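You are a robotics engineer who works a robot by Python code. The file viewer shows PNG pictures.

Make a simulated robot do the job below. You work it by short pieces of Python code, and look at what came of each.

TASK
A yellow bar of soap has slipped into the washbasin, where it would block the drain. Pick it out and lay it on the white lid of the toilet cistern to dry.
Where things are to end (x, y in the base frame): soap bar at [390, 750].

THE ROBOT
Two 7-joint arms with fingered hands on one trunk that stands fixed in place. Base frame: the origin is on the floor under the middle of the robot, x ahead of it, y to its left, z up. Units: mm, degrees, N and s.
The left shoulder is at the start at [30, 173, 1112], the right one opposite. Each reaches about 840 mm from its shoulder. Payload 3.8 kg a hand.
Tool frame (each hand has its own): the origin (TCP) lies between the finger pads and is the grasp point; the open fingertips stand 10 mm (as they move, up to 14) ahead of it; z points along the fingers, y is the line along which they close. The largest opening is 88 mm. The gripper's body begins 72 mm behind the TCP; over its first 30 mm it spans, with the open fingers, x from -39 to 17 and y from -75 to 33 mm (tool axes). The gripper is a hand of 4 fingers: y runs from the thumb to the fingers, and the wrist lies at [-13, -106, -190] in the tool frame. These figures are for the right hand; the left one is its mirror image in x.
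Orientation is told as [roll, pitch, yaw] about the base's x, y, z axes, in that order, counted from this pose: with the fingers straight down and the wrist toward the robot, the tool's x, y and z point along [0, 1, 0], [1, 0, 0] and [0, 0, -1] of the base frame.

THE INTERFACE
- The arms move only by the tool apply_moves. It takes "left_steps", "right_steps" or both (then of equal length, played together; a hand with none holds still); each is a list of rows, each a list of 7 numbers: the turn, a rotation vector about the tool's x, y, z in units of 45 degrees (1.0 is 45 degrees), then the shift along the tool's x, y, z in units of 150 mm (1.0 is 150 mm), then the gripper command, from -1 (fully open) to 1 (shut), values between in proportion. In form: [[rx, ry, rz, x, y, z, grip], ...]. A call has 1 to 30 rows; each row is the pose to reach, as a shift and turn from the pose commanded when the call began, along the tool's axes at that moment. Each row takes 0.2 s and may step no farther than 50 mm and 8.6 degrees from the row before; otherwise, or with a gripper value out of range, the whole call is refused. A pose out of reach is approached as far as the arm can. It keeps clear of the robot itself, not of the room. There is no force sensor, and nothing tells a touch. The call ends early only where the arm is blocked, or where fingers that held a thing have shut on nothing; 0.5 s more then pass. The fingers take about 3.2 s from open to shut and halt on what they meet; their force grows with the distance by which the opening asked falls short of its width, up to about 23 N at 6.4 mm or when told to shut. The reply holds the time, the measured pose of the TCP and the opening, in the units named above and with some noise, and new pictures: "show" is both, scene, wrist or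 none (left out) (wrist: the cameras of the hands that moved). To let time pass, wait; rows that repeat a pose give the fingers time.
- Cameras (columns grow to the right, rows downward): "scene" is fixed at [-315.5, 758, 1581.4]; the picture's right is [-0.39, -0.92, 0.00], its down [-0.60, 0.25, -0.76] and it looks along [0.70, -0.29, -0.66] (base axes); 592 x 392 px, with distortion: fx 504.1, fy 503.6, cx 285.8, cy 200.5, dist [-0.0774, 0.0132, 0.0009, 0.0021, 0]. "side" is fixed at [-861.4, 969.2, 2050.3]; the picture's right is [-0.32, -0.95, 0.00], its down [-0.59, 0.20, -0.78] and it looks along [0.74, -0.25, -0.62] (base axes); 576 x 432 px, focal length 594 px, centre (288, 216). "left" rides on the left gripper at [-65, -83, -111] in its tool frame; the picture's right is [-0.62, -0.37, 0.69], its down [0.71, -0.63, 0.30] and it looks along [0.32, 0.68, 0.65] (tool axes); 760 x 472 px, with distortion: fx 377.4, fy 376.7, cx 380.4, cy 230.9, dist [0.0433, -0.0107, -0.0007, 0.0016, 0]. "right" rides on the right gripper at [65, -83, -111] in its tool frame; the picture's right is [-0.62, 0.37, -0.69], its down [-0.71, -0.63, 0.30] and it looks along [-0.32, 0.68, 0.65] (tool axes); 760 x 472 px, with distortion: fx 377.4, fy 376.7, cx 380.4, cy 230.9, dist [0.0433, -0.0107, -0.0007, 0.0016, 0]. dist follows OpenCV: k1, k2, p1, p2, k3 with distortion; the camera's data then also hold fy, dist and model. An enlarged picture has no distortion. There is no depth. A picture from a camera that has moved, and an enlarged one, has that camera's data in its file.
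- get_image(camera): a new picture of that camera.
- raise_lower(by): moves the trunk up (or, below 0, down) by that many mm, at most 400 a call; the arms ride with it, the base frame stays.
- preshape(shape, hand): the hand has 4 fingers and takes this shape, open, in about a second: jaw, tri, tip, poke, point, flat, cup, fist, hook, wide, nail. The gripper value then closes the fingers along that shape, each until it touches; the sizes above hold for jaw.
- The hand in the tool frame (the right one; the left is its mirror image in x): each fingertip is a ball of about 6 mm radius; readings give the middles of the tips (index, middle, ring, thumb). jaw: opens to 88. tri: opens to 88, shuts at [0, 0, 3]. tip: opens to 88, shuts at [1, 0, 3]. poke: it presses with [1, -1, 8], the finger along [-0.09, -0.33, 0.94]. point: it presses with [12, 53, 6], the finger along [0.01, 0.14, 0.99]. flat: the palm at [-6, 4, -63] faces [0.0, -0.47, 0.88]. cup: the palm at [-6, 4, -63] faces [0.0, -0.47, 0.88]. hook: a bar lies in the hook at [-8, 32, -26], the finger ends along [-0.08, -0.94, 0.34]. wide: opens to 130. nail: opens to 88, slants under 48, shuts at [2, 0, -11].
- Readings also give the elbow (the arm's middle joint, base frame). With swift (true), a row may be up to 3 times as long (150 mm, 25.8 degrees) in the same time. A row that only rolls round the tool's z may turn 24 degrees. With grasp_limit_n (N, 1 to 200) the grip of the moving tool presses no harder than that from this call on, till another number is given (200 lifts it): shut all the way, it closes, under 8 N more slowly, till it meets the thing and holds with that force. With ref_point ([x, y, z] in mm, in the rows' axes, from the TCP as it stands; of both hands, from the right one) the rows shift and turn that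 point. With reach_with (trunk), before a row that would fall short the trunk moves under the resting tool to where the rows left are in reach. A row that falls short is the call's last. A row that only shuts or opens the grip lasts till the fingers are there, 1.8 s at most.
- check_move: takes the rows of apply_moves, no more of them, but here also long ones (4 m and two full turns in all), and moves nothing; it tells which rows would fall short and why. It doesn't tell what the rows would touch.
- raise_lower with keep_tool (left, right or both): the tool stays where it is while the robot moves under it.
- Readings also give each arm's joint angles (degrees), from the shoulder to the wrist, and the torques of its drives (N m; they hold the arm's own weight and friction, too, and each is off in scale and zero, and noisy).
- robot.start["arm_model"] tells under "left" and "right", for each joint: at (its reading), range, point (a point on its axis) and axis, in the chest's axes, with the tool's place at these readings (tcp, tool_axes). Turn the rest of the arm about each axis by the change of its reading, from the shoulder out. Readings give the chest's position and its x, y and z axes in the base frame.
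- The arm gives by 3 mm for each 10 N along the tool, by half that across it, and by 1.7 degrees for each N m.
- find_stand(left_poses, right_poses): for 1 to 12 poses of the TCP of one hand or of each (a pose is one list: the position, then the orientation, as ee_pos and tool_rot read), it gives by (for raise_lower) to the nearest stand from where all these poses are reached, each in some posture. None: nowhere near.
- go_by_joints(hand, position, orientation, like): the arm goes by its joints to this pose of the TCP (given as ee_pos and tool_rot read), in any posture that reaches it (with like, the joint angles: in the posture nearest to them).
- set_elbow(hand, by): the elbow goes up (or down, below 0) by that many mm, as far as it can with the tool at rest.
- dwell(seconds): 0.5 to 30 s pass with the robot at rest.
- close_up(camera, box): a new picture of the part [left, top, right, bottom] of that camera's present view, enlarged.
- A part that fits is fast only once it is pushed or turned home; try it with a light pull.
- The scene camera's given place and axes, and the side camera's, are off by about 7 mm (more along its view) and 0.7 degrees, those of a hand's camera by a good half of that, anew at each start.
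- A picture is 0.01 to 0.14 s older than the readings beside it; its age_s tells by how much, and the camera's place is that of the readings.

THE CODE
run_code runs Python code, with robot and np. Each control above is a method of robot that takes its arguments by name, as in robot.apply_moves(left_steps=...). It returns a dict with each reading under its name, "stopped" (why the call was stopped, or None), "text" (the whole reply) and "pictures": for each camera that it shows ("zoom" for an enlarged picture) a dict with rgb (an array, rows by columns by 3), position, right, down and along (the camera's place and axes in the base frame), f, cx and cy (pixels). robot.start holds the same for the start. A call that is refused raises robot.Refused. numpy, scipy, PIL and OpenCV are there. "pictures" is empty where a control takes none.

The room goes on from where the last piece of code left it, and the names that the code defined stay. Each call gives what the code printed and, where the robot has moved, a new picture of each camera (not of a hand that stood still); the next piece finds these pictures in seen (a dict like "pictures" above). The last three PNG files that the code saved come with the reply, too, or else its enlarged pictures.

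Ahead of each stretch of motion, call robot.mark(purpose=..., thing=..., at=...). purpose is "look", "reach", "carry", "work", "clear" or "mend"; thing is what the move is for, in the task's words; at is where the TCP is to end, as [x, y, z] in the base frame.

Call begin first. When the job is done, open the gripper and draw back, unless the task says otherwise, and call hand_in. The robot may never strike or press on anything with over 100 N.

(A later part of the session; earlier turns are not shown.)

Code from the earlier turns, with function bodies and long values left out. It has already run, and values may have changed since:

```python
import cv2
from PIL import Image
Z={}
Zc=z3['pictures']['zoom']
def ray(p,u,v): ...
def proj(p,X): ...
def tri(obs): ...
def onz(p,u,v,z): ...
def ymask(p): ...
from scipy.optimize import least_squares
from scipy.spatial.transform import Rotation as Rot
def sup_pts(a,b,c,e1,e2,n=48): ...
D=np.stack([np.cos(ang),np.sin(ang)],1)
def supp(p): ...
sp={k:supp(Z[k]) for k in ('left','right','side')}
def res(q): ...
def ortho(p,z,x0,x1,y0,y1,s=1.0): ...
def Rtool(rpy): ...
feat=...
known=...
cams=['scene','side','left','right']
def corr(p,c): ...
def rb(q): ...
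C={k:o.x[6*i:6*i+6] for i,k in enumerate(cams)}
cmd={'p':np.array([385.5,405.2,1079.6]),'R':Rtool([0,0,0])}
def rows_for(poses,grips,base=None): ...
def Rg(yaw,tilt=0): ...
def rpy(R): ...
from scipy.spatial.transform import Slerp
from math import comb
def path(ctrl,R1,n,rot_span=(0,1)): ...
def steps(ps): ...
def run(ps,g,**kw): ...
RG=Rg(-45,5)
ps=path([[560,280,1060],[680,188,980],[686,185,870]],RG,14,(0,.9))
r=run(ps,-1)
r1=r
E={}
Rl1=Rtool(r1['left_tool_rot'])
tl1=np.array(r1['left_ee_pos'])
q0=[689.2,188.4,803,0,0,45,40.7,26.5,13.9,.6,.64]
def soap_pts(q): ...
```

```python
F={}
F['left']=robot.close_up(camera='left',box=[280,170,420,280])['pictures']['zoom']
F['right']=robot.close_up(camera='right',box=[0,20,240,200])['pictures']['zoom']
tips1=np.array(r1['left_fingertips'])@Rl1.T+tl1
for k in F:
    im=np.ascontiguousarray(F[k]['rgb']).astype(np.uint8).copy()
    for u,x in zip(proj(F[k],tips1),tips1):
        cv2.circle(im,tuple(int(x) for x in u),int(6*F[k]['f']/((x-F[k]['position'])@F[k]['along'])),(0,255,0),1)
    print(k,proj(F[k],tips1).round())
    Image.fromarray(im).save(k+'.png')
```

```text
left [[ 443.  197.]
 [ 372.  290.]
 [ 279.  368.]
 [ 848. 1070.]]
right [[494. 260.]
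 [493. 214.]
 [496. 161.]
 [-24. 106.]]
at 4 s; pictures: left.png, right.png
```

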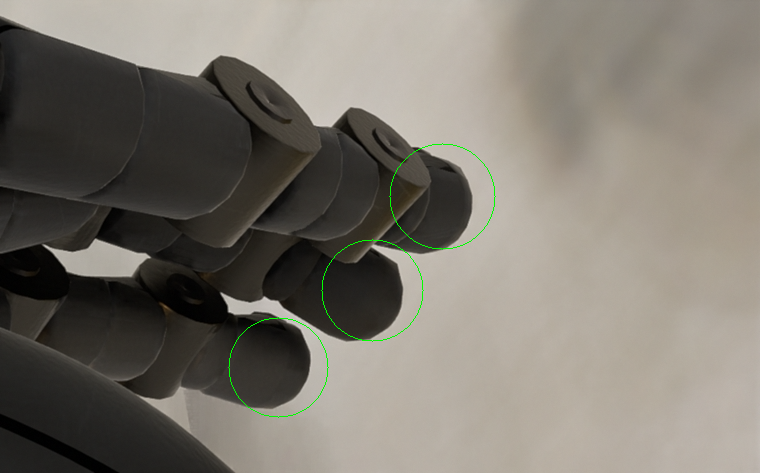

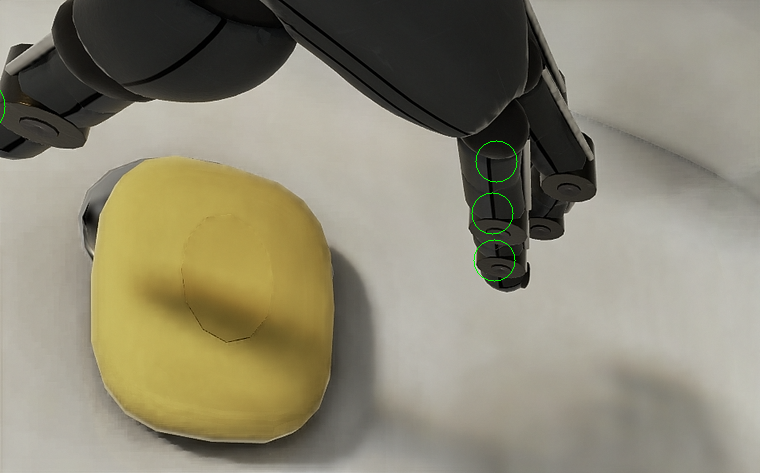

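```python
def corr2(k,p,c):
    # corrections in the camera's own axes
    M=np.array([p['right'],p['down'],p['along']]).T
    return corr(p,np.r_[M@c[:3],M@c[3:]])
known2=known+[('left',F['left'],421,200,tips1[0]),('left',F['left'],353,292,tips1[1]),('left',F['left'],262,361,tips1[2]),
('left',Z['left2'],283,450,tips1[3]),('right',F['right'],505,272,tips1[0]),('scene',E['scene'],333,149,tips1[0]),('scene',E['scene'],263,243,tips1[3])]
feat2={k:list(v) for k,v in feat.items() if k!='soap'}
feat2['oval']+=[('left',Z['left2'],317,227),('scene',E['scene'],279,272)]
sil=[('left','left'),('right','right'),('left','left2'),('scene','scene2')]
def solve():
    names=list(feat2)
    X0=np.array([tri([o[1:] for o in feat2[n]])[0] for n in names])
    def rb(q):
        C={k:q[6*i:6*i+6] for i,k in enumerate(cams)};so=q[24:35];X=q[35:].reshape(-1,3);r=[]
        for k in cams:
            s=1 if k in('scene','side') else .55
            r+=list(C[k][:3]/(6*s))+list(C[k][3:]/(.5*s))
        for n,x in zip(names,X):
            for k,p,u,v in feat2[n]:
                r+=list((proj(corr2(k,p,C[k]),x)[0]-[u,v])*np.linalg.norm(x-p['position'])/p['f']/(2 if n in('aer','cap') else 1.5 if k=='left' else .7))
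        for k,p,u,v,x in known2:
            r+=list((proj(corr2(k,p,C[k]),x)[0]-[u,v])*np.linalg.norm(x-p['position'])/p['f']/1.2)
        SP=sup_pts(*so[6:11],n=24)@Rot.from_euler('xyz',so[3:6],degrees=True).as_matrix().T+so[:3]
        for k,kk in sil:
            p=Z[kk];rr=((proj(corr2(k,p,C[k]),SP)@D.T).max(0)-sp[kk])*np.linalg.norm(so[:3]-p['position'])/p['f']
            if kk=='left2': rr=rr*(D@[-.6,.8]<.9)
            r+=list(rr/2.5)
        return np.array(r)
    o=least_squares(rb,np.r_[np.zeros(24),q0,X0.ravel()],max_nfev=30)
    sd=np.sqrt(np.diag(np.linalg.pinv(o.jac.T@o.jac)))
    C2={k:o.x[6*i:6*i+6] for i,k in enumerate(cams)}
    print(o.cost,{k:v.round(2) for k,v in C2.items()});print('soap',o.x[24:35].round(1),sd[24:35].round(1))
    for n,x,s in zip(names,o.x[35:].reshape(-1,3),sd[35:].reshape(-1,3)):print(n,x.round(1),s.round(1))
    return C2,o.x[24:35]
np.set_printoptions(suppress=True)
C2,so=solve()
```

```text
12.356762364224002 {'scene': array([ 0.5 , -6.43,  4.88, -0.14,  0.21, -0.3 ]), 'side': array([ 0.63, -0.56,  0.7 , -0.15, -0.03,  0.12]), 'left': array([ 1.98,  0.52, -2.2 ,  0.33, -0.02, -0.21]), 'right': array([-0.35, -1.39, -3.62,  0.09, -0.08,  0.03])}
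soap [685.4 191.8 808.5  -2.9   0.7  45.   41.1  26.   16.1   0.7   0.7] [1.1 0.6 1.3 4.8 1.5 1.2 0.6 0.6 4.2 0.2 0.1]
brush [584.5 616.4 821.1] [2.3 1.  2.2]
btn [575.4 606.6 711.1] [2.5 1.2 2.5]
dot1 [577.2 607.9 679.5] [2.5 1.3 2.7]
dot2 [576.9 607.5 660.2] [2.6 1.3 2.7]
shelf [588.1 555.5 596.3] [2.7 1.4 3. ]
aer [762.1 272.8 961.7] [7.5 2.6 4.4]
taptop [ 833.4  345.  1035.5] [3.7 1.4 2. ]
oval [684.6 191.6 823.1] [1.2 0.6 1.3]
flush [298.  813.8 801.2] [4.9 1.7 5.6]
fb1 [304.8 806.  808.2] [5.  1.6 5.6]
fb2 [288.  823.8 805.6] [4.7 1.7 5.4]
reed1 [ 310.   884.  1018.1] [5.1 1.6 4.6]
reed2 [ 253.4  849.5 1013.8] [5.3 1.5 5.1]
cap [ 723.   486.9 1093.5] [3.6 1.4 1.9]
at 4 s; pictures: none, as the robot has not moved
```

```python
robot.mark(purpose='reach',thing='soap bar',at=[683,187,810])
ps=path([[683,187,810]],RG,5)
r=run(ps,list(np.linspace(-.92,-.66,5)))
```

```text
time: 5.1
left_ee_pos: [681.3, 186.6, 811.4]
left_tool_rot: [4.8, 0.1, -44.7]
left_width: 75.1
left_shape: jaw
left_fingertips: [[-5.2, 42.0, 4.4], [8.6, 43.0, 4.2], [22.6, 42.9, -0.3], [-0.2, -42.1, 2.9]]
left_joint angles: [16.2, 73.5, 11.1, 50.3, 2.3, 30.2, -68.7]
left_joint torques: [-6.28, -18.03, 3.1, -3.8, 0.24, -0.26, 0.07]
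left_elbow: [339.8, 270.7, 1135.9]
right_ee_pos: [616.0, 24.0, 1012.0]
right_tool_rot: [0.0, 0.1, 0.0]
right_width: 87.6
right_shape: jaw
right_fingertips: [[4.6, 49.0, 2.1], [-9.0, 50.5, 3.4], [-23.4, 50.2, -0.3], [0.1, -49.2, 1.5]]
right_joint angles: [-35.4, 51.3, -20.3, 79.5, -34.7, 27.4, 47.3]
right_joint torques: [-4.04, -18.08, 0.02, -3.5, -0.28, -0.27, 0.07]
right_elbow: [257.4, -94.6, 1328.4]
left joints allow a turn about the tool's z of: [10.0, -120.0]
trunk travel left (down, up): [-119.0, 471.0]
chest position: [-0.3, -0.6, 1110.6]
chest axes: [[1.0, 0.0, -0.0004], [0.0, 1.0, -0.0001], [0.0004, 0.0001, 1.0]]
at 5 s; pictures: scene, left, side
```

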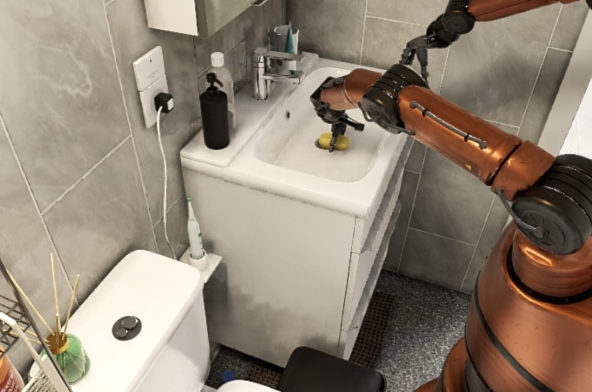

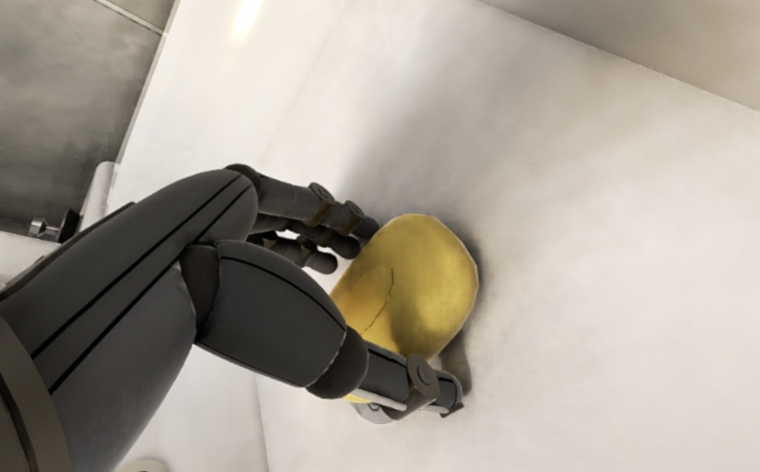

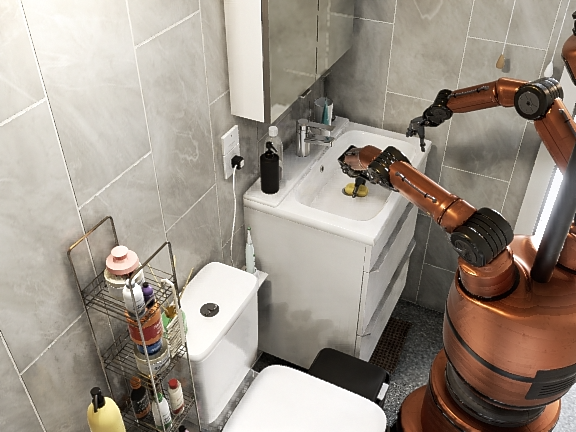

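```python
r2=r;G={}
G['right']=robot.close_up(camera='right',box=[0,60,190,210])['pictures']['zoom']
G['scene']=robot.close_up(camera='scene',box=[295,115,375,168])['pictures']['zoom']
G['left']=robot.close_up(camera='left',box=[280,190,540,440])['pictures']['zoom']
tips2=np.array(r2['left_fingertips'])@Rtool(r2['left_tool_rot']).T+r2['left_ee_pos'];print(tips2)
for k in G:
    im=np.ascontiguousarray(G[k]['rgb']).astype(np.uint8).copy();p=corr2(k,G[k],C2[k])
    h=cv2.convexHull(proj(p,soap_pts(so)).astype(np.int32));cv2.polylines(im,[h],True,(255,0,0),1)
    for u,x in zip(proj(p,tips2),tips2):
        cv2.circle(im,tuple(int(x) for x in u),int(6*p['f']/((x-p['position'])@p['along'])),(0,255,0),1)
    Image.fromarray(im).save(k+'.png')
```

```text
[[707.7617063  153.64189401 806.50701018]
 [718.13521641 162.69957352 807.8593156 ]
 [727.61927862 172.41161027 813.51518919]
 [651.40228615 216.24726551 808.56691789]]
at 5 s; pictures: right.png, scene.png, left.png
```

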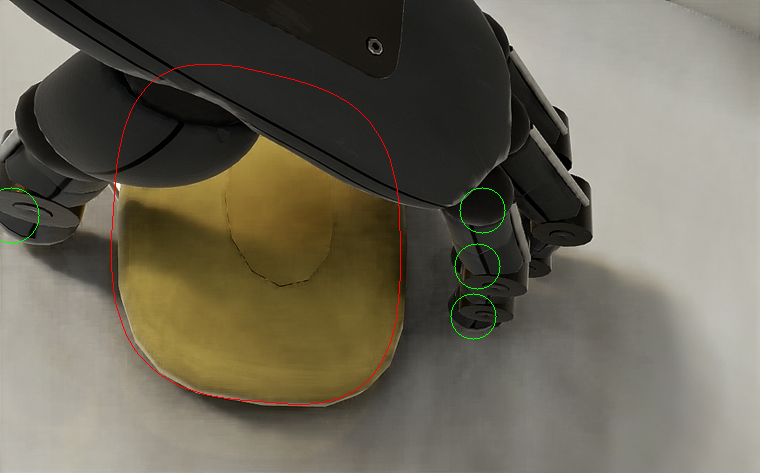

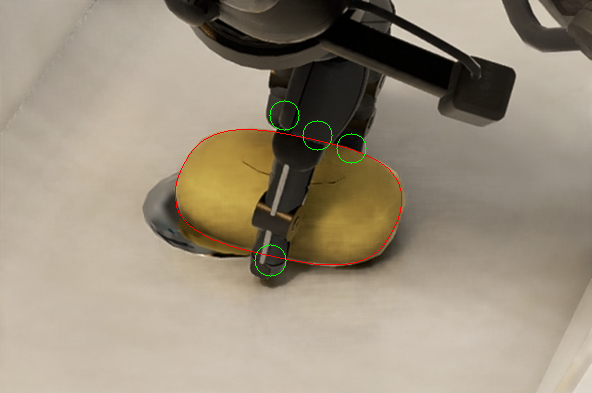

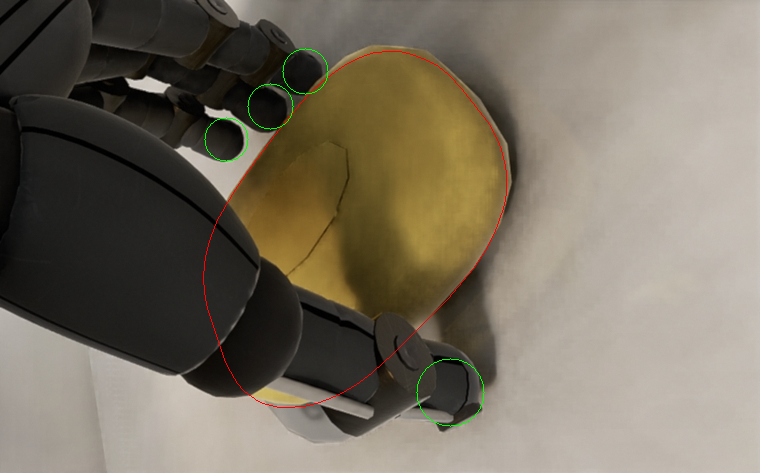

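```python
robot.mark(purpose='reach',thing='soap bar',at=[683,187,808])
ps=[(np.array([683,187.5,808.]),RG),(np.array([683,187.5,808.]),RG)]
r=run(ps,[-.5,1],grasp_limit_n=12)
r3=r
H=robot.close_up(camera='left',box=[280,190,540,440])['pictures']['zoom']
H2=robot.close_up(camera='right',box=[0,60,190,210])['pictures']['zoom']
```

```text
time: 7.8
left_ee_pos: [682.8, 188.6, 807.8]
left_tool_rot: [4.7, 0.0, -44.7]
left_width: 47.6
left_shape: jaw
left_fingertips: [[-4.3, 23.0, 3.4], [9.1, 24.5, 3.2], [22.8, 21.4, -0.1], [-1.2, -36.9, 3.2]]
left_joint angles: [16.3, 73.8, 11.1, 50.0, 2.3, 30.2, -68.8]
left_joint torques: [-6.32, -17.49, 3.27, -4.47, 0.26, -0.25, 0.05]
left_elbow: [338.6, 271.5, 1136.2]
right_ee_pos: [616.1, 24.0, 1011.9]
right_tool_rot: [0.0, 0.1, 0.0]
right_width: 87.6
right_shape: jaw
right_fingertips: [[4.6, 49.0, 2.1], [-9.0, 50.5, 3.4], [-23.4, 50.2, -0.3], [0.1, -49.2, 1.5]]
right_joint angles: [-35.4, 51.3, -20.3, 79.5, -34.7, 27.4, 47.3]
right_joint torques: [-4.22, -18.82, 0.38, -3.4, -0.23, -0.28, 0.05]
right_elbow: [257.4, -94.6, 1328.4]
left joints allow a turn about the tool's z of: [10.0, -120.0]
trunk travel left (down, up): [-119.0, 471.0]
chest position: [-0.2, -0.6, 1110.6]
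chest axes: [[1.0, 0.0, -0.0004], [0.0, 1.0, -0.0001], [0.0004, 0.0001, 1.0]]
at 8 s; pictures: scene, left, side, 034_zoom.png, 035_zoom.png
```

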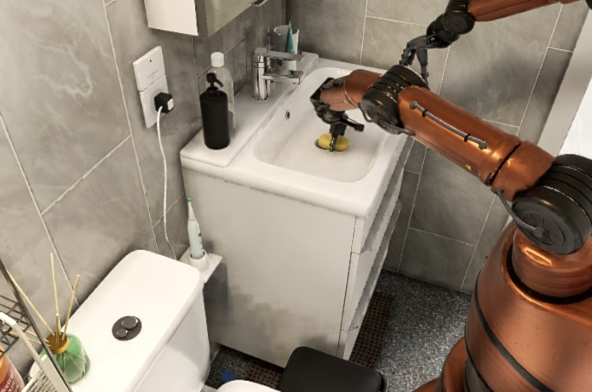

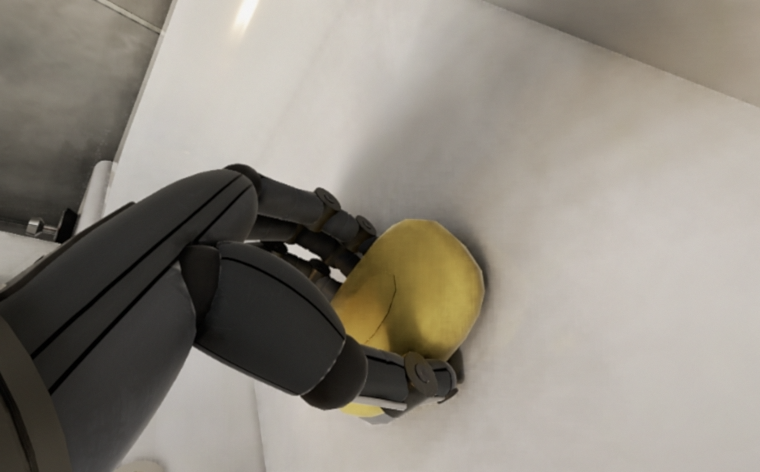

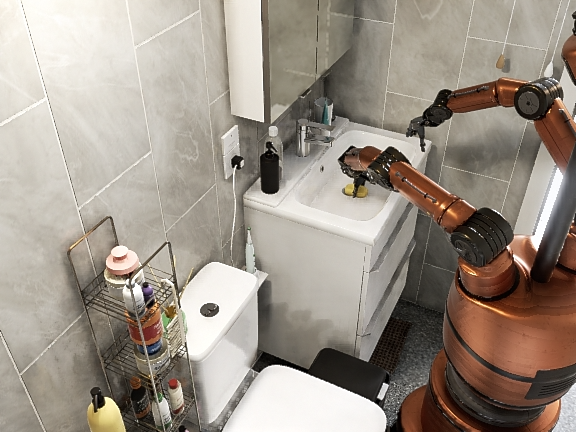

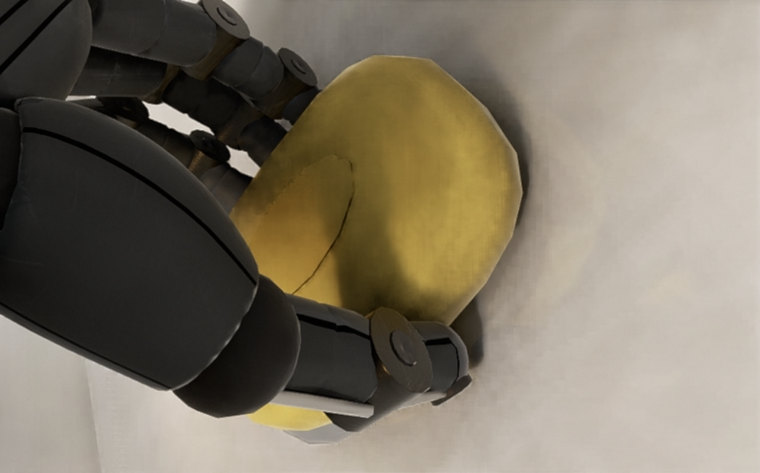

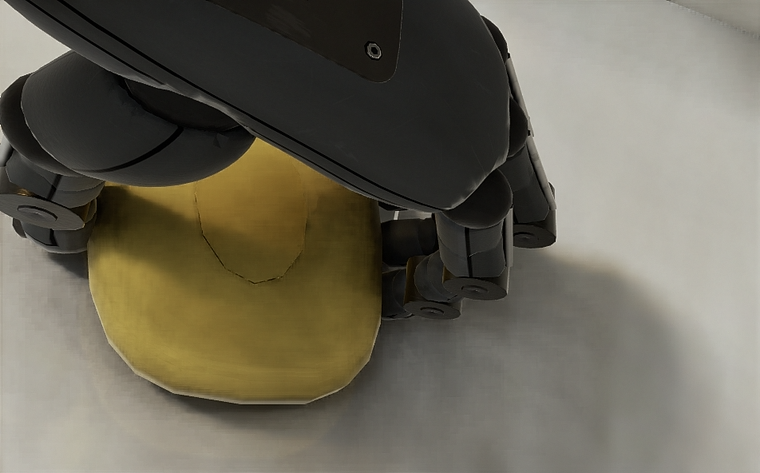

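```python
RP=Rg(45,5)
off=np.array([4.5,-6.5,0.])
goal=np.array([390,750,816.])-RP@off;print(goal)
robot.mark(purpose='carry',thing='soap bar',at=[float(x) for x in goal.round()])
ps=path([[683,187.5,890],[645,210,945]],Rg(-40,5),7,(.4,1));print(steps(ps))
r=run(ps,1)
H3=robot.close_up(camera='left',box=[280,190,540,440])['pictures']['zoom']
```

```text
[397.7660662  751.42632196 815.60779916]
(np.float64(31.220818175327178), np.float64(1.720116618075812))
time: 9.7
left_ee_pos: [644.0, 210.6, 945.4]
left_tool_rot: [4.7, 0.1, -40.2]
left_width: 47.6
left_shape: jaw
left_fingertips: [[-4.3, 23.0, 3.4], [9.1, 24.5, 3.2], [22.8, 21.4, -0.1], [-1.2, -36.9, 3.2]]
left_joint angles: [14.0, 49.3, 8.1, 72.6, 2.7, 29.1, -59.6]
left_joint torques: [-5.9, -15.92, 3.37, -4.98, 0.19, -0.25, 0.08]
left_elbow: [289.2, 295.4, 1264.2]
right_ee_pos: [616.1, 24.0, 1011.9]
right_tool_rot: [0.0, 0.1, 0.0]
right_width: 87.6
right_shape: jaw
right_fingertips: [[4.6, 49.0, 2.1], [-9.0, 50.5, 3.4], [-23.4, 50.2, -0.3], [0.1, -49.2, 1.5]]
right_joint angles: [-35.4, 51.3, -20.3, 79.5, -34.7, 27.4, 47.3]
right_joint torques: [-4.04, -19.02, 0.42, -4.03, -0.24, -0.27, 0.1]
right_elbow: [257.4, -94.6, 1328.4]
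left joints allow a turn about the tool's z of: [40.0, -70.0]
trunk travel left (down, up): [-119.0, 471.0]
chest position: [-0.2, -0.6, 1110.6]
chest axes: [[1.0, 0.0, -0.0005], [0.0, 1.0, -0.0001], [0.0005, 0.0001, 1.0]]
at 10 s; pictures: scene, left, side, 038_zoom.png
```

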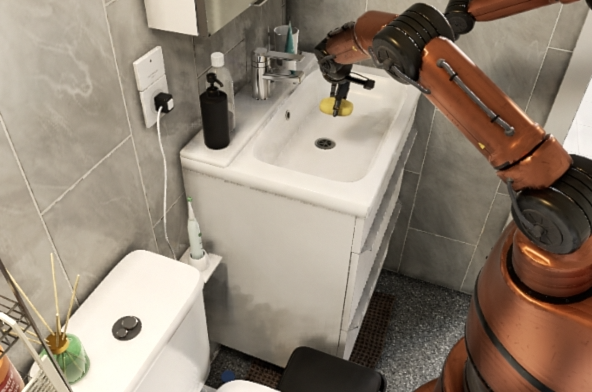

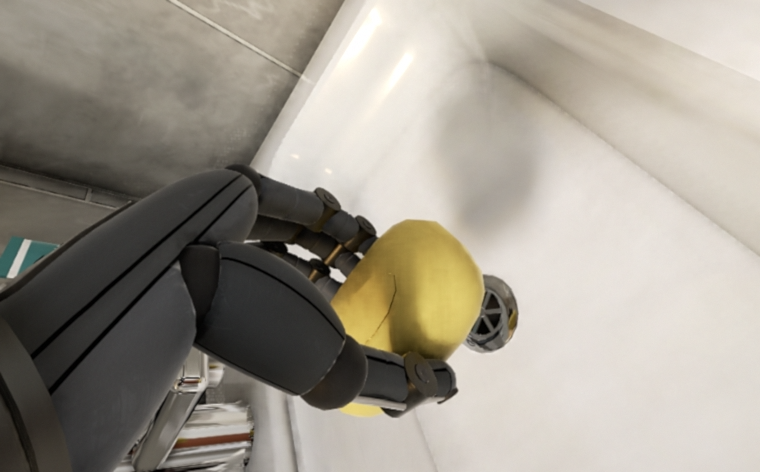

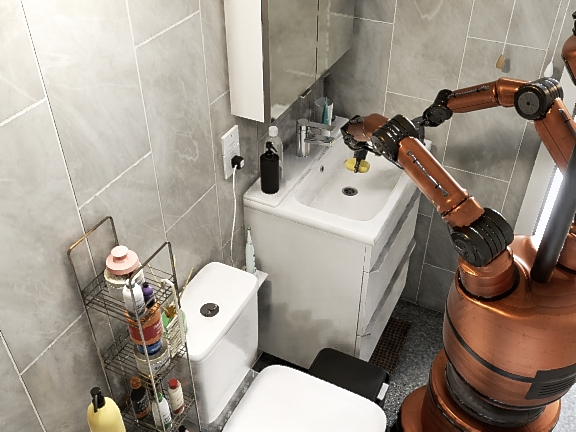

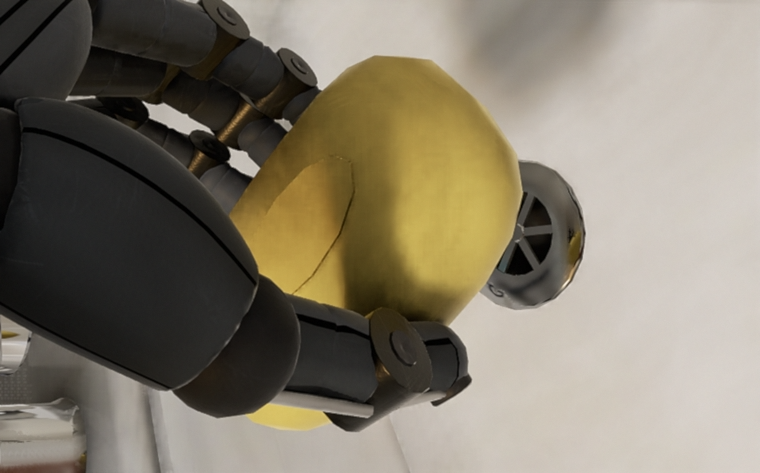

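```python
r4=r;P4=dict(seen)
ps=path([[500,330,985],[420,600,975],[396,745,950],[goal[0],goal[1],855]],RP,22,(0,.92));print(steps(ps))
print(np.array([p for p,_ in ps]).round()[::2])
ck=robot.check_move(left_steps=rows_for(ps,[1]*len(ps)))['text'];print(ck)
if ck.startswith('every row') and steps(ps)[0]<50:
    r=run(ps,1)
```

```text
(np.float64(44.293755826835636), np.float64(6.282053376016749))
[[642. 212. 946.]
 [621. 232. 951.]
 [587. 271. 959.]
 [547. 329. 966.]
 [508. 401. 969.]
 [473. 481. 968.]
 [444. 563. 961.]
 [421. 641. 946.]
 [405. 705. 922.]
 [399. 742. 886.]
 [398. 751. 859.]]
every row is in reach
left fingertips at the last pose, as now bent (base frame): [[417.0, 765.0, 851.0], [408.0, 775.0, 853.0], [397.0, 784.0, 857.0], [372.0, 725.0, 852.0]]
time: 14.6
left_ee_pos: [397.6, 753.0, 855.0]
left_tool_rot: [5.1, -0.2, 44.9]
left_width: 47.0
left_shape: jaw
left_fingertips: [[-4.3, 23.0, 3.4], [9.2, 24.2, 2.6], [22.2, 23.3, 0.0], [-0.1, -37.2, 3.0]]
left_joint angles: [51.6, 54.2, -17.3, 54.0, 23.8, 19.5, -34.5]
left_joint torques: [-3.54, -19.13, 0.15, -5.23, 0.13, -0.6, 0.0]
left_elbow: [200.1, 443.3, 1183.5]
right_ee_pos: [615.3, 24.1, 1011.7]
right_tool_rot: [0.0, 0.1, 0.0]
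right_width: 87.6
right_shape: jaw
right_fingertips: [[4.6, 49.0, 2.1], [-9.0, 50.5, 3.4], [-23.4, 50.2, -0.3], [0.1, -49.2, 1.5]]
right_joint angles: [-35.4, 51.3, -20.3, 79.5, -34.7, 27.4, 47.3]
right_joint torques: [-4.06, -18.43, 0.02, -3.64, -0.2, -0.23, 0.13]
right_elbow: [257.4, -94.6, 1328.4]
left joints allow a turn about the tool's z of: [30.0, -60.0]
trunk travel left (down, up): [-119.0, 471.0]
chest position: [-0.4, -0.4, 1110.3]
chest axes: [[1.0, 0.0, -0.0003], [0.0, 1.0, -0.0003], [0.0003, 0.0003, 1.0]]
at 15 s; pictures: scene, left, side
```

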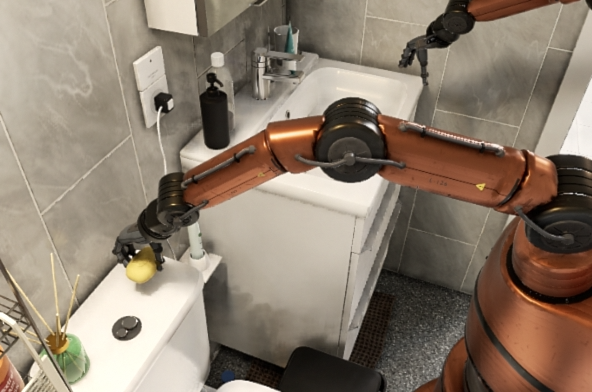

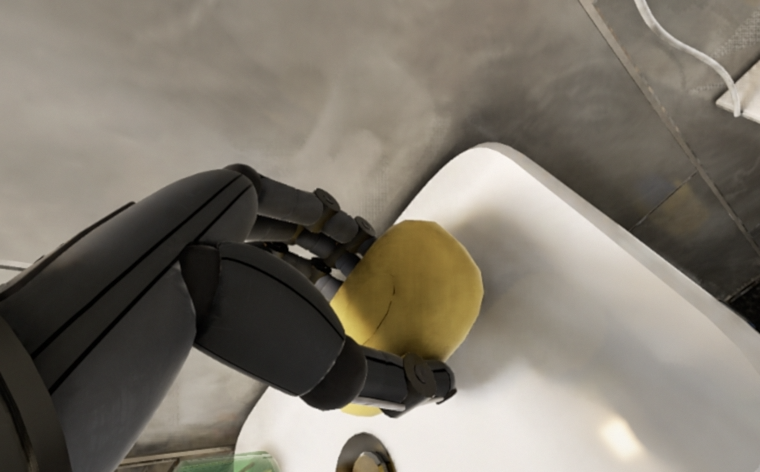

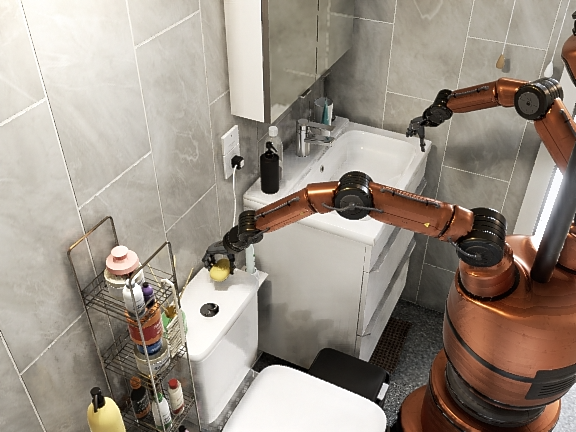

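```python
r5=r;P5=dict(seen);K={}
K['left']=robot.close_up(camera='left',box=[310,400,430,472])['pictures']['zoom']
K['scene']=robot.close_up(camera='scene',box=[80,225,230,350])['pictures']['zoom']
K['side']=robot.close_up(camera='side',box=[180,240,280,325])['pictures']['zoom']
R5=Rtool(r5['left_tool_rot']);tips5=np.array(r5['left_fingertips'])@R5.T+r5['left_ee_pos']
so5=so.copy();so5[:3]=np.array(r5['left_ee_pos'])+R5@off;so5[3:6]=[0,0,135]
for k in K:
    im=np.ascontiguousarray(K[k]['rgb']).astype(np.uint8).copy();p=corr2(k,K[k],C2[k])
    h=cv2.convexHull(proj(p,soap_pts(so5)).astype(np.int32));cv2.polylines(im,[h],True,(255,0,0),1)
    for u,x in zip(proj(p,tips5),tips5):
        cv2.circle(im,tuple(int(x) for x in u),int(6*p['f']/((x-p['position'])@p['along'])),(0,255,0),1)
    circ=np.c_[298+27.5*D[:,0],813.8+27.5*D[:,1],np.full(len(D),801.2)]
    cv2.polylines(im,[proj(p,circ).astype(np.int32)],True,(0,0,255),1)
    Image.fromarray(im).save(k+'.png')
```

```text
at 15 s; pictures: left.png, scene.png, side.png
```

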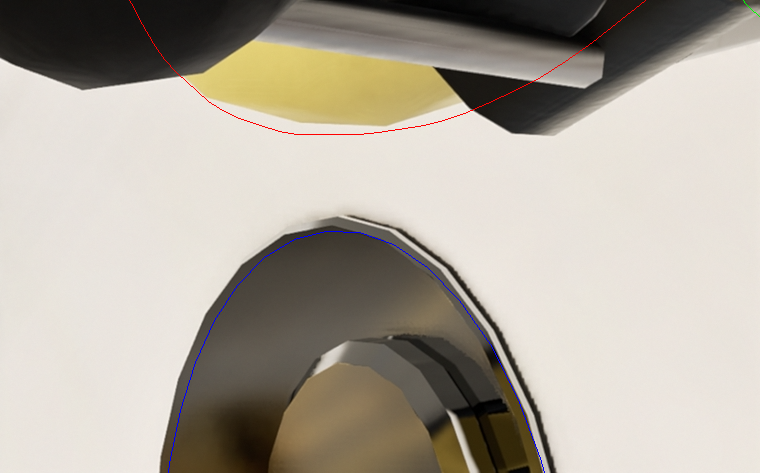

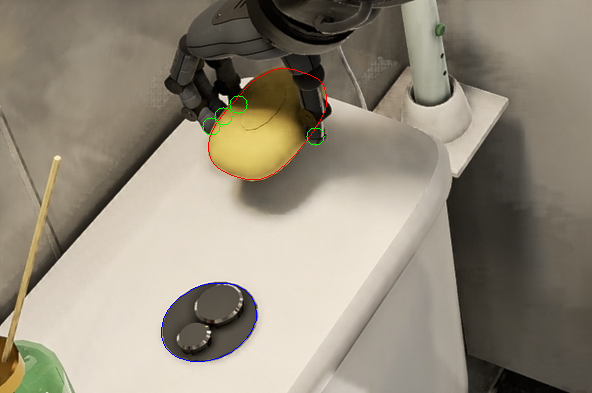

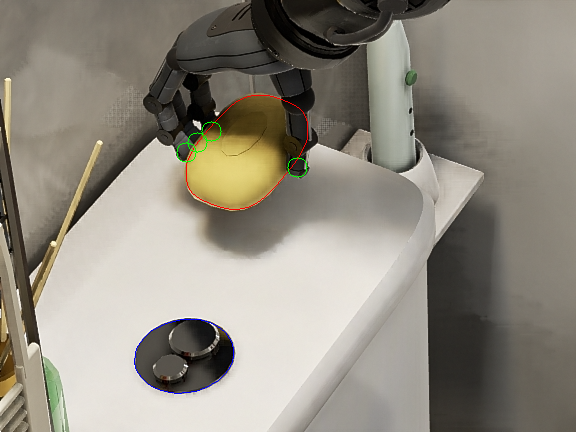

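```python
robot.mark(purpose='carry',thing='soap bar',at=[398,750.5,813.5])
r=run(path([[397.8,750.5,813.5]],RP,6),1);r6=r
L=robot.close_up(camera='left',box=[280,190,540,440])['pictures']['zoom']
L2=robot.close_up(camera='scene',box=[100,245,200,320])['pictures']['zoom']
```

```text
time: 16.1
left_ee_pos: [398.4, 750.9, 813.2]
left_tool_rot: [5.0, -0.2, 44.9]
left_width: 47.0
left_shape: jaw
left_fingertips: [[-4.3, 23.0, 3.4], [9.2, 24.2, 2.6], [22.2, 23.3, 0.0], [-0.1, -37.2, 3.0]]
left_joint angles: [53.6, 59.3, -15.0, 51.3, 24.2, 16.7, -35.8]
left_joint torques: [-3.24, -18.24, 0.05, -5.45, 0.1, -0.6, 0.06]
left_elbow: [196.8, 448.0, 1155.5]
right_ee_pos: [615.4, 24.1, 1011.7]
right_tool_rot: [0.0, 0.1, 0.0]
right_width: 87.6
right_shape: jaw
right_fingertips: [[4.6, 49.0, 2.1], [-9.0, 50.5, 3.4], [-23.4, 50.2, -0.3], [0.1, -49.2, 1.5]]
right_joint angles: [-35.4, 51.3, -20.3, 79.5, -34.7, 27.4, 47.3]
right_joint torques: [-3.92, -18.02, -0.13, -2.99, -0.28, -0.3, 0.07]
right_elbow: [257.4, -94.6, 1328.4]
left joints allow a turn about the tool's z of: [30.0, -60.0]
trunk travel left (down, up): [-119.0, 471.0]
chest position: [-0.3, -0.4, 1110.3]
chest axes: [[1.0, 0.0, -0.0003], [0.0, 1.0, -0.0003], [0.0003, 0.0003, 1.0]]
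at 16 s; pictures: scene, left, side, 047_zoom.png, 048_zoom.png
```

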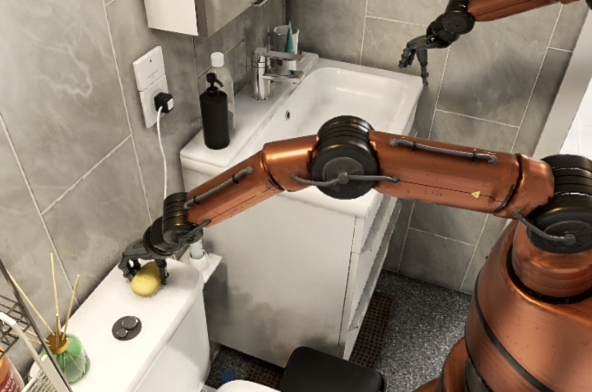

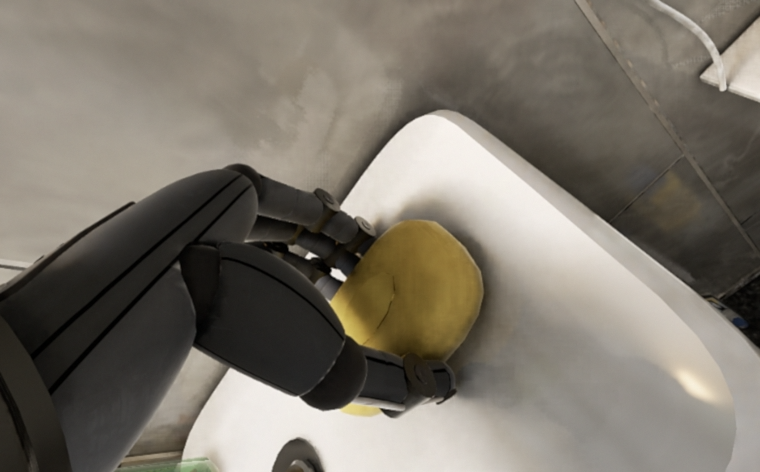

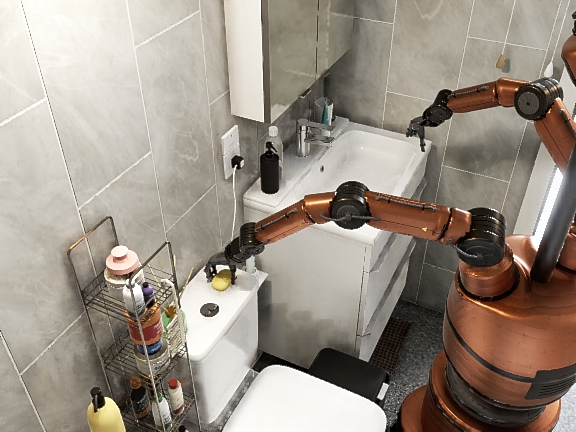

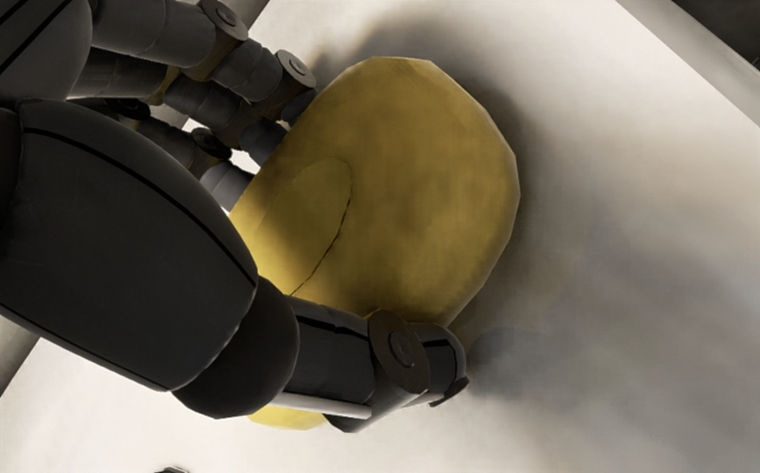

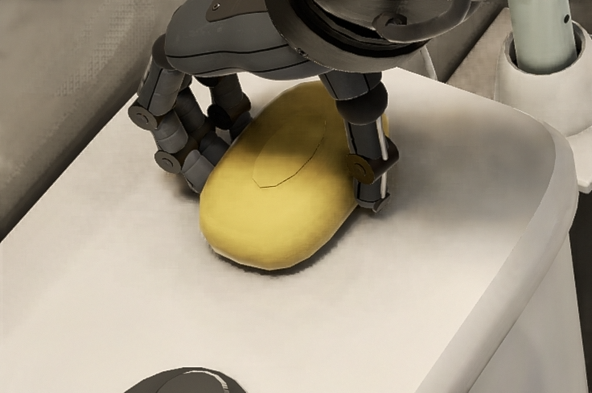

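```python
c=lambda k,p:corr2(k,p,C2[k])
dr=robot.close_up(camera='right',box=[0,60,190,210])['pictures']['zoom']
M=robot.close_up(camera='left',box=[240,410,350,472])['pictures']['zoom']
print('drain',tri([(c('left',H3),519,232),(c('scene',P4['scene']),325,144),(c('side',P4['side']),349.5,191)]))
im=np.ascontiguousarray(M['rgb']).astype(np.uint8).copy()
for z,col in((797,(255,0,0)),(800,(0,255,0)),(803,(0,0,255))):
    ce=onz(c('scene',Zc),270.5,242.5,z)
    circ=np.c_[ce[0]+28*D[:,0],ce[1]+28*D[:,1],np.full(len(D),z)]
    cv2.polylines(im,[proj(c('left',M),circ).astype(np.int32)],True,col,1)
Image.fromarray(im).save('m.png');Image.fromarray(dr['rgb']).save('d.png')
```

```text
drain (array([703. , 209.9, 794.6]), [0.7, 0.9, 1.5])
at 16 s; pictures: m.png, d.png
```

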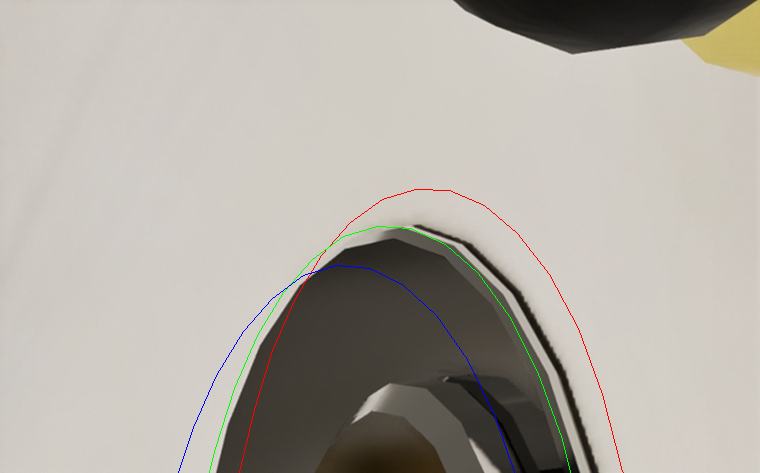

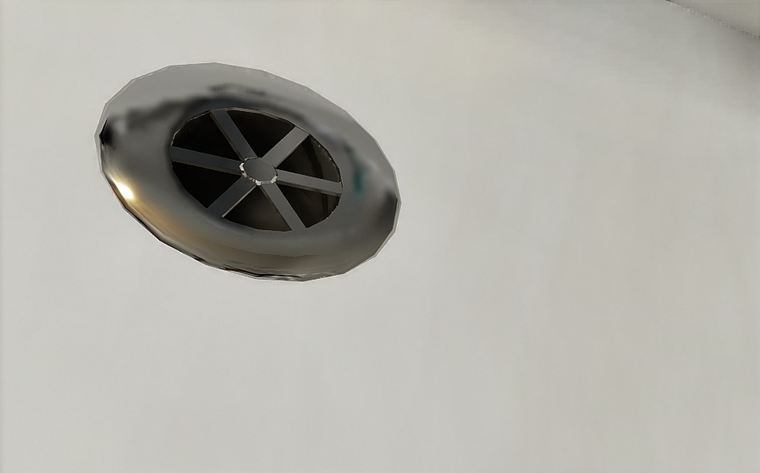

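```python
p=np.array([397.8,750.5,811.5])
r=run([(p,RP)],1)
robot.mark(purpose='clear',thing='soap bar',at=[370,705,960])
ps=[(p,RP)]+path([[397.8,750.5,910],[370,705,960]],RP,8)
r=run(ps,[-1]*9)
N=robot.close_up(camera='scene',box=[40,220,240,392])['pictures']['zoom']
N2=robot.close_up(camera='side',box=[150,240,290,370])['pictures']['zoom']
```

```text
time: 16.7
left_ee_pos: [398.5, 750.6, 812.8]
left_tool_rot: [5.1, -0.3, 44.9]
left_width: 46.5
left_shape: jaw
left_fingertips: [[-4.1, 22.6, 3.1], [9.2, 24.2, 2.6], [23.2, 22.9, 0.0], [-0.1, -35.9, 3.4]]
left_joint angles: [53.6, 59.3, -14.9, 51.5, 24.2, 16.4, -35.9]
left_joint torques: [-3.01, -17.07, 0.04, -3.74, 0.04, 0.01, 0.03]
left_elbow: [196.8, 448.0, 1155.5]
right_ee_pos: [615.3, 23.9, 1011.8]
right_tool_rot: [0.0, 0.1, 0.0]
right_width: 87.6
right_shape: jaw
right_fingertips: [[4.6, 49.0, 2.1], [-9.0, 50.5, 3.4], [-23.4, 50.2, -0.3], [0.1, -49.2, 1.5]]
right_joint angles: [-35.4, 51.3, -20.3, 79.5, -34.7, 27.4, 47.3]
right_joint torques: [-3.89, -18.22, 0.32, -3.24, -0.21, -0.22, 0.04]
right_elbow: [257.4, -94.6, 1328.4]
left joints allow a turn about the tool's z of: [30.0, -60.0]
trunk travel left (down, up): [-119.0, 471.0]
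chest position: [-0.5, -0.6, 1110.3]
chest axes: [[1.0, 0.0, -0.0002], [0.0, 1.0, -0.0001], [0.0002, 0.0001, 1.0]]
time: 19.9
left_ee_pos: [368.0, 706.0, 960.2]
left_tool_rot: [5.1, -0.3, 44.9]
left_width: 79.7
left_shape: jaw
left_fingertips: [[-4.2, 48.8, 1.3], [9.3, 49.2, 4.3], [23.0, 50.5, 0.5], [-0.3, -50.1, 1.1]]
left_joint angles: [44.1, 32.7, -20.5, 77.8, 19.8, 17.3, -33.2]
left_joint torques: [-3.02, -15.64, -0.14, -4.99, 0.02, -0.39, 0.04]
left_elbow: [165.0, 402.4, 1296.2]
right_ee_pos: [615.3, 23.9, 1011.7]
right_tool_rot: [0.0, 0.1, 0.0]
right_width: 87.6
right_shape: jaw
right_fingertips: [[4.6, 49.0, 2.1], [-9.0, 50.5, 3.4], [-23.4, 50.2, -0.3], [0.1, -49.2, 1.5]]
right_joint angles: [-35.4, 51.3, -20.3, 79.5, -34.7, 27.5, 47.3]
right_joint torques: [-3.54, -18.93, -0.08, -3.5, -0.27, -0.35, -0.04]
right_elbow: [257.4, -94.6, 1328.4]
left joints allow a turn about the tool's z of: [60.0, -100.0]
trunk travel left (down, up): [-119.0, 471.0]
chest position: [-0.4, -0.6, 1110.3]
chest axes: [[1.0, 0.0, -0.0003], [0.0, 1.0, -0.0001], [0.0003, 0.0001, 1.0]]
at 20 s; pictures: scene, left, side, 054_zoom.png, 055_zoom.png
```

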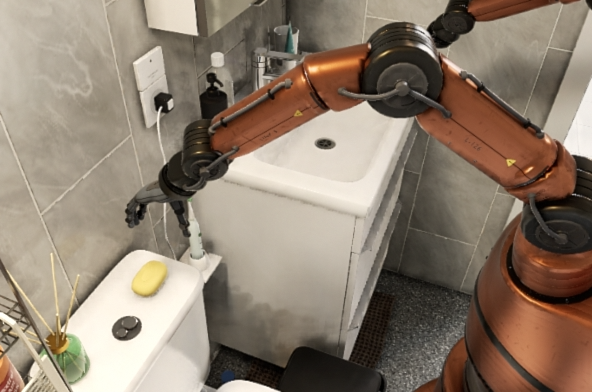

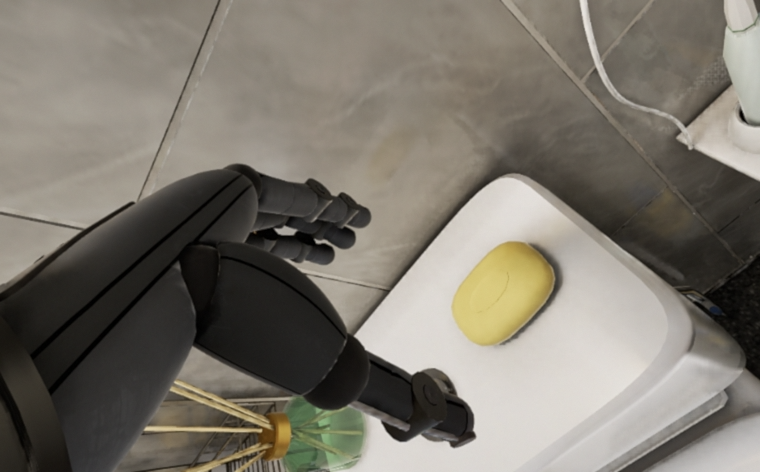

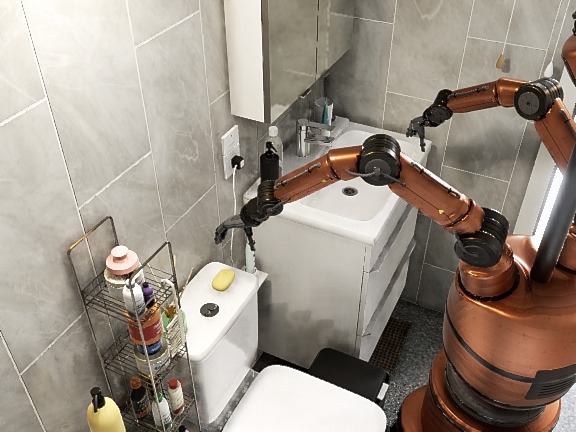

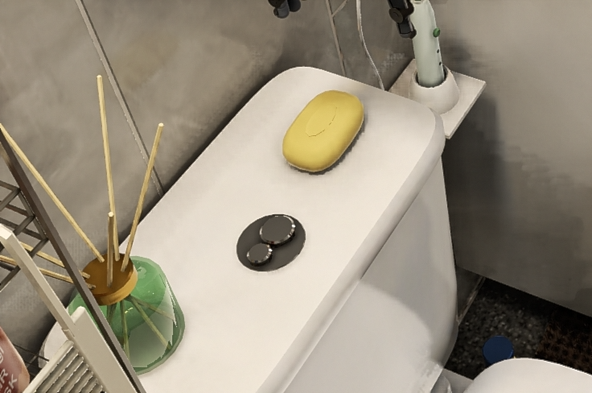

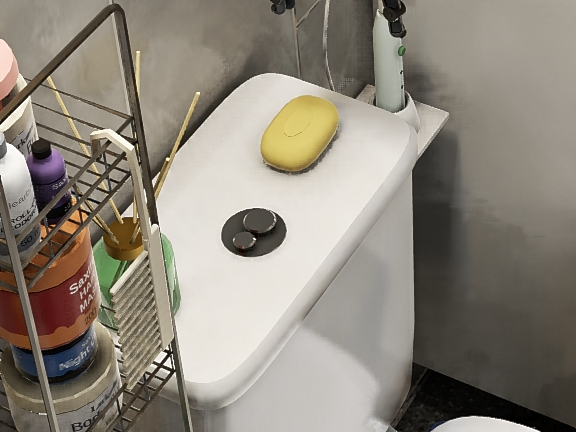

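```python
N3=robot.close_up(camera='left',box=[430,220,580,360])['pictures']['zoom']
N4=robot.close_up(camera='scene',box=[40,220,240,392])['pictures']['zoom']
print(tri([(c(k,p),*ymask(p)[1]) for k,p in(('scene',N),('side',N2),('left',N3))]))
print(ymask(N)[1],ymask(N4)[1])
```

```text
(array([393.7, 750.3, 809.6]), [0.5, 0.4, 0.6])
[322.58477666 130.1784412 ] [322.59949852 130.16275359]
at 22 s; pictures: 057_zoom.png, 058_zoom.png
```

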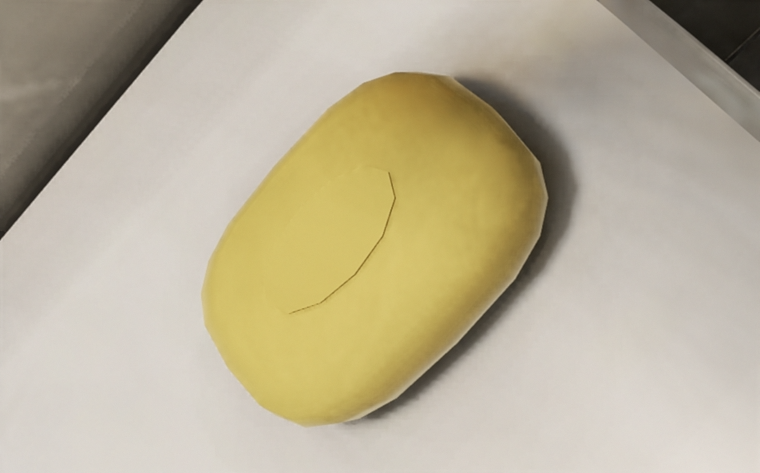

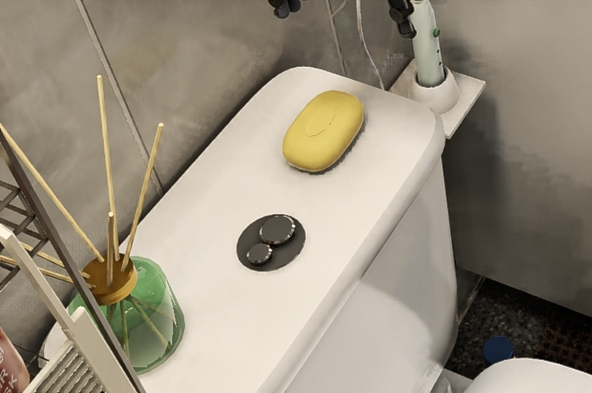

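Request:
hand_in()

```text
Handed in.
```

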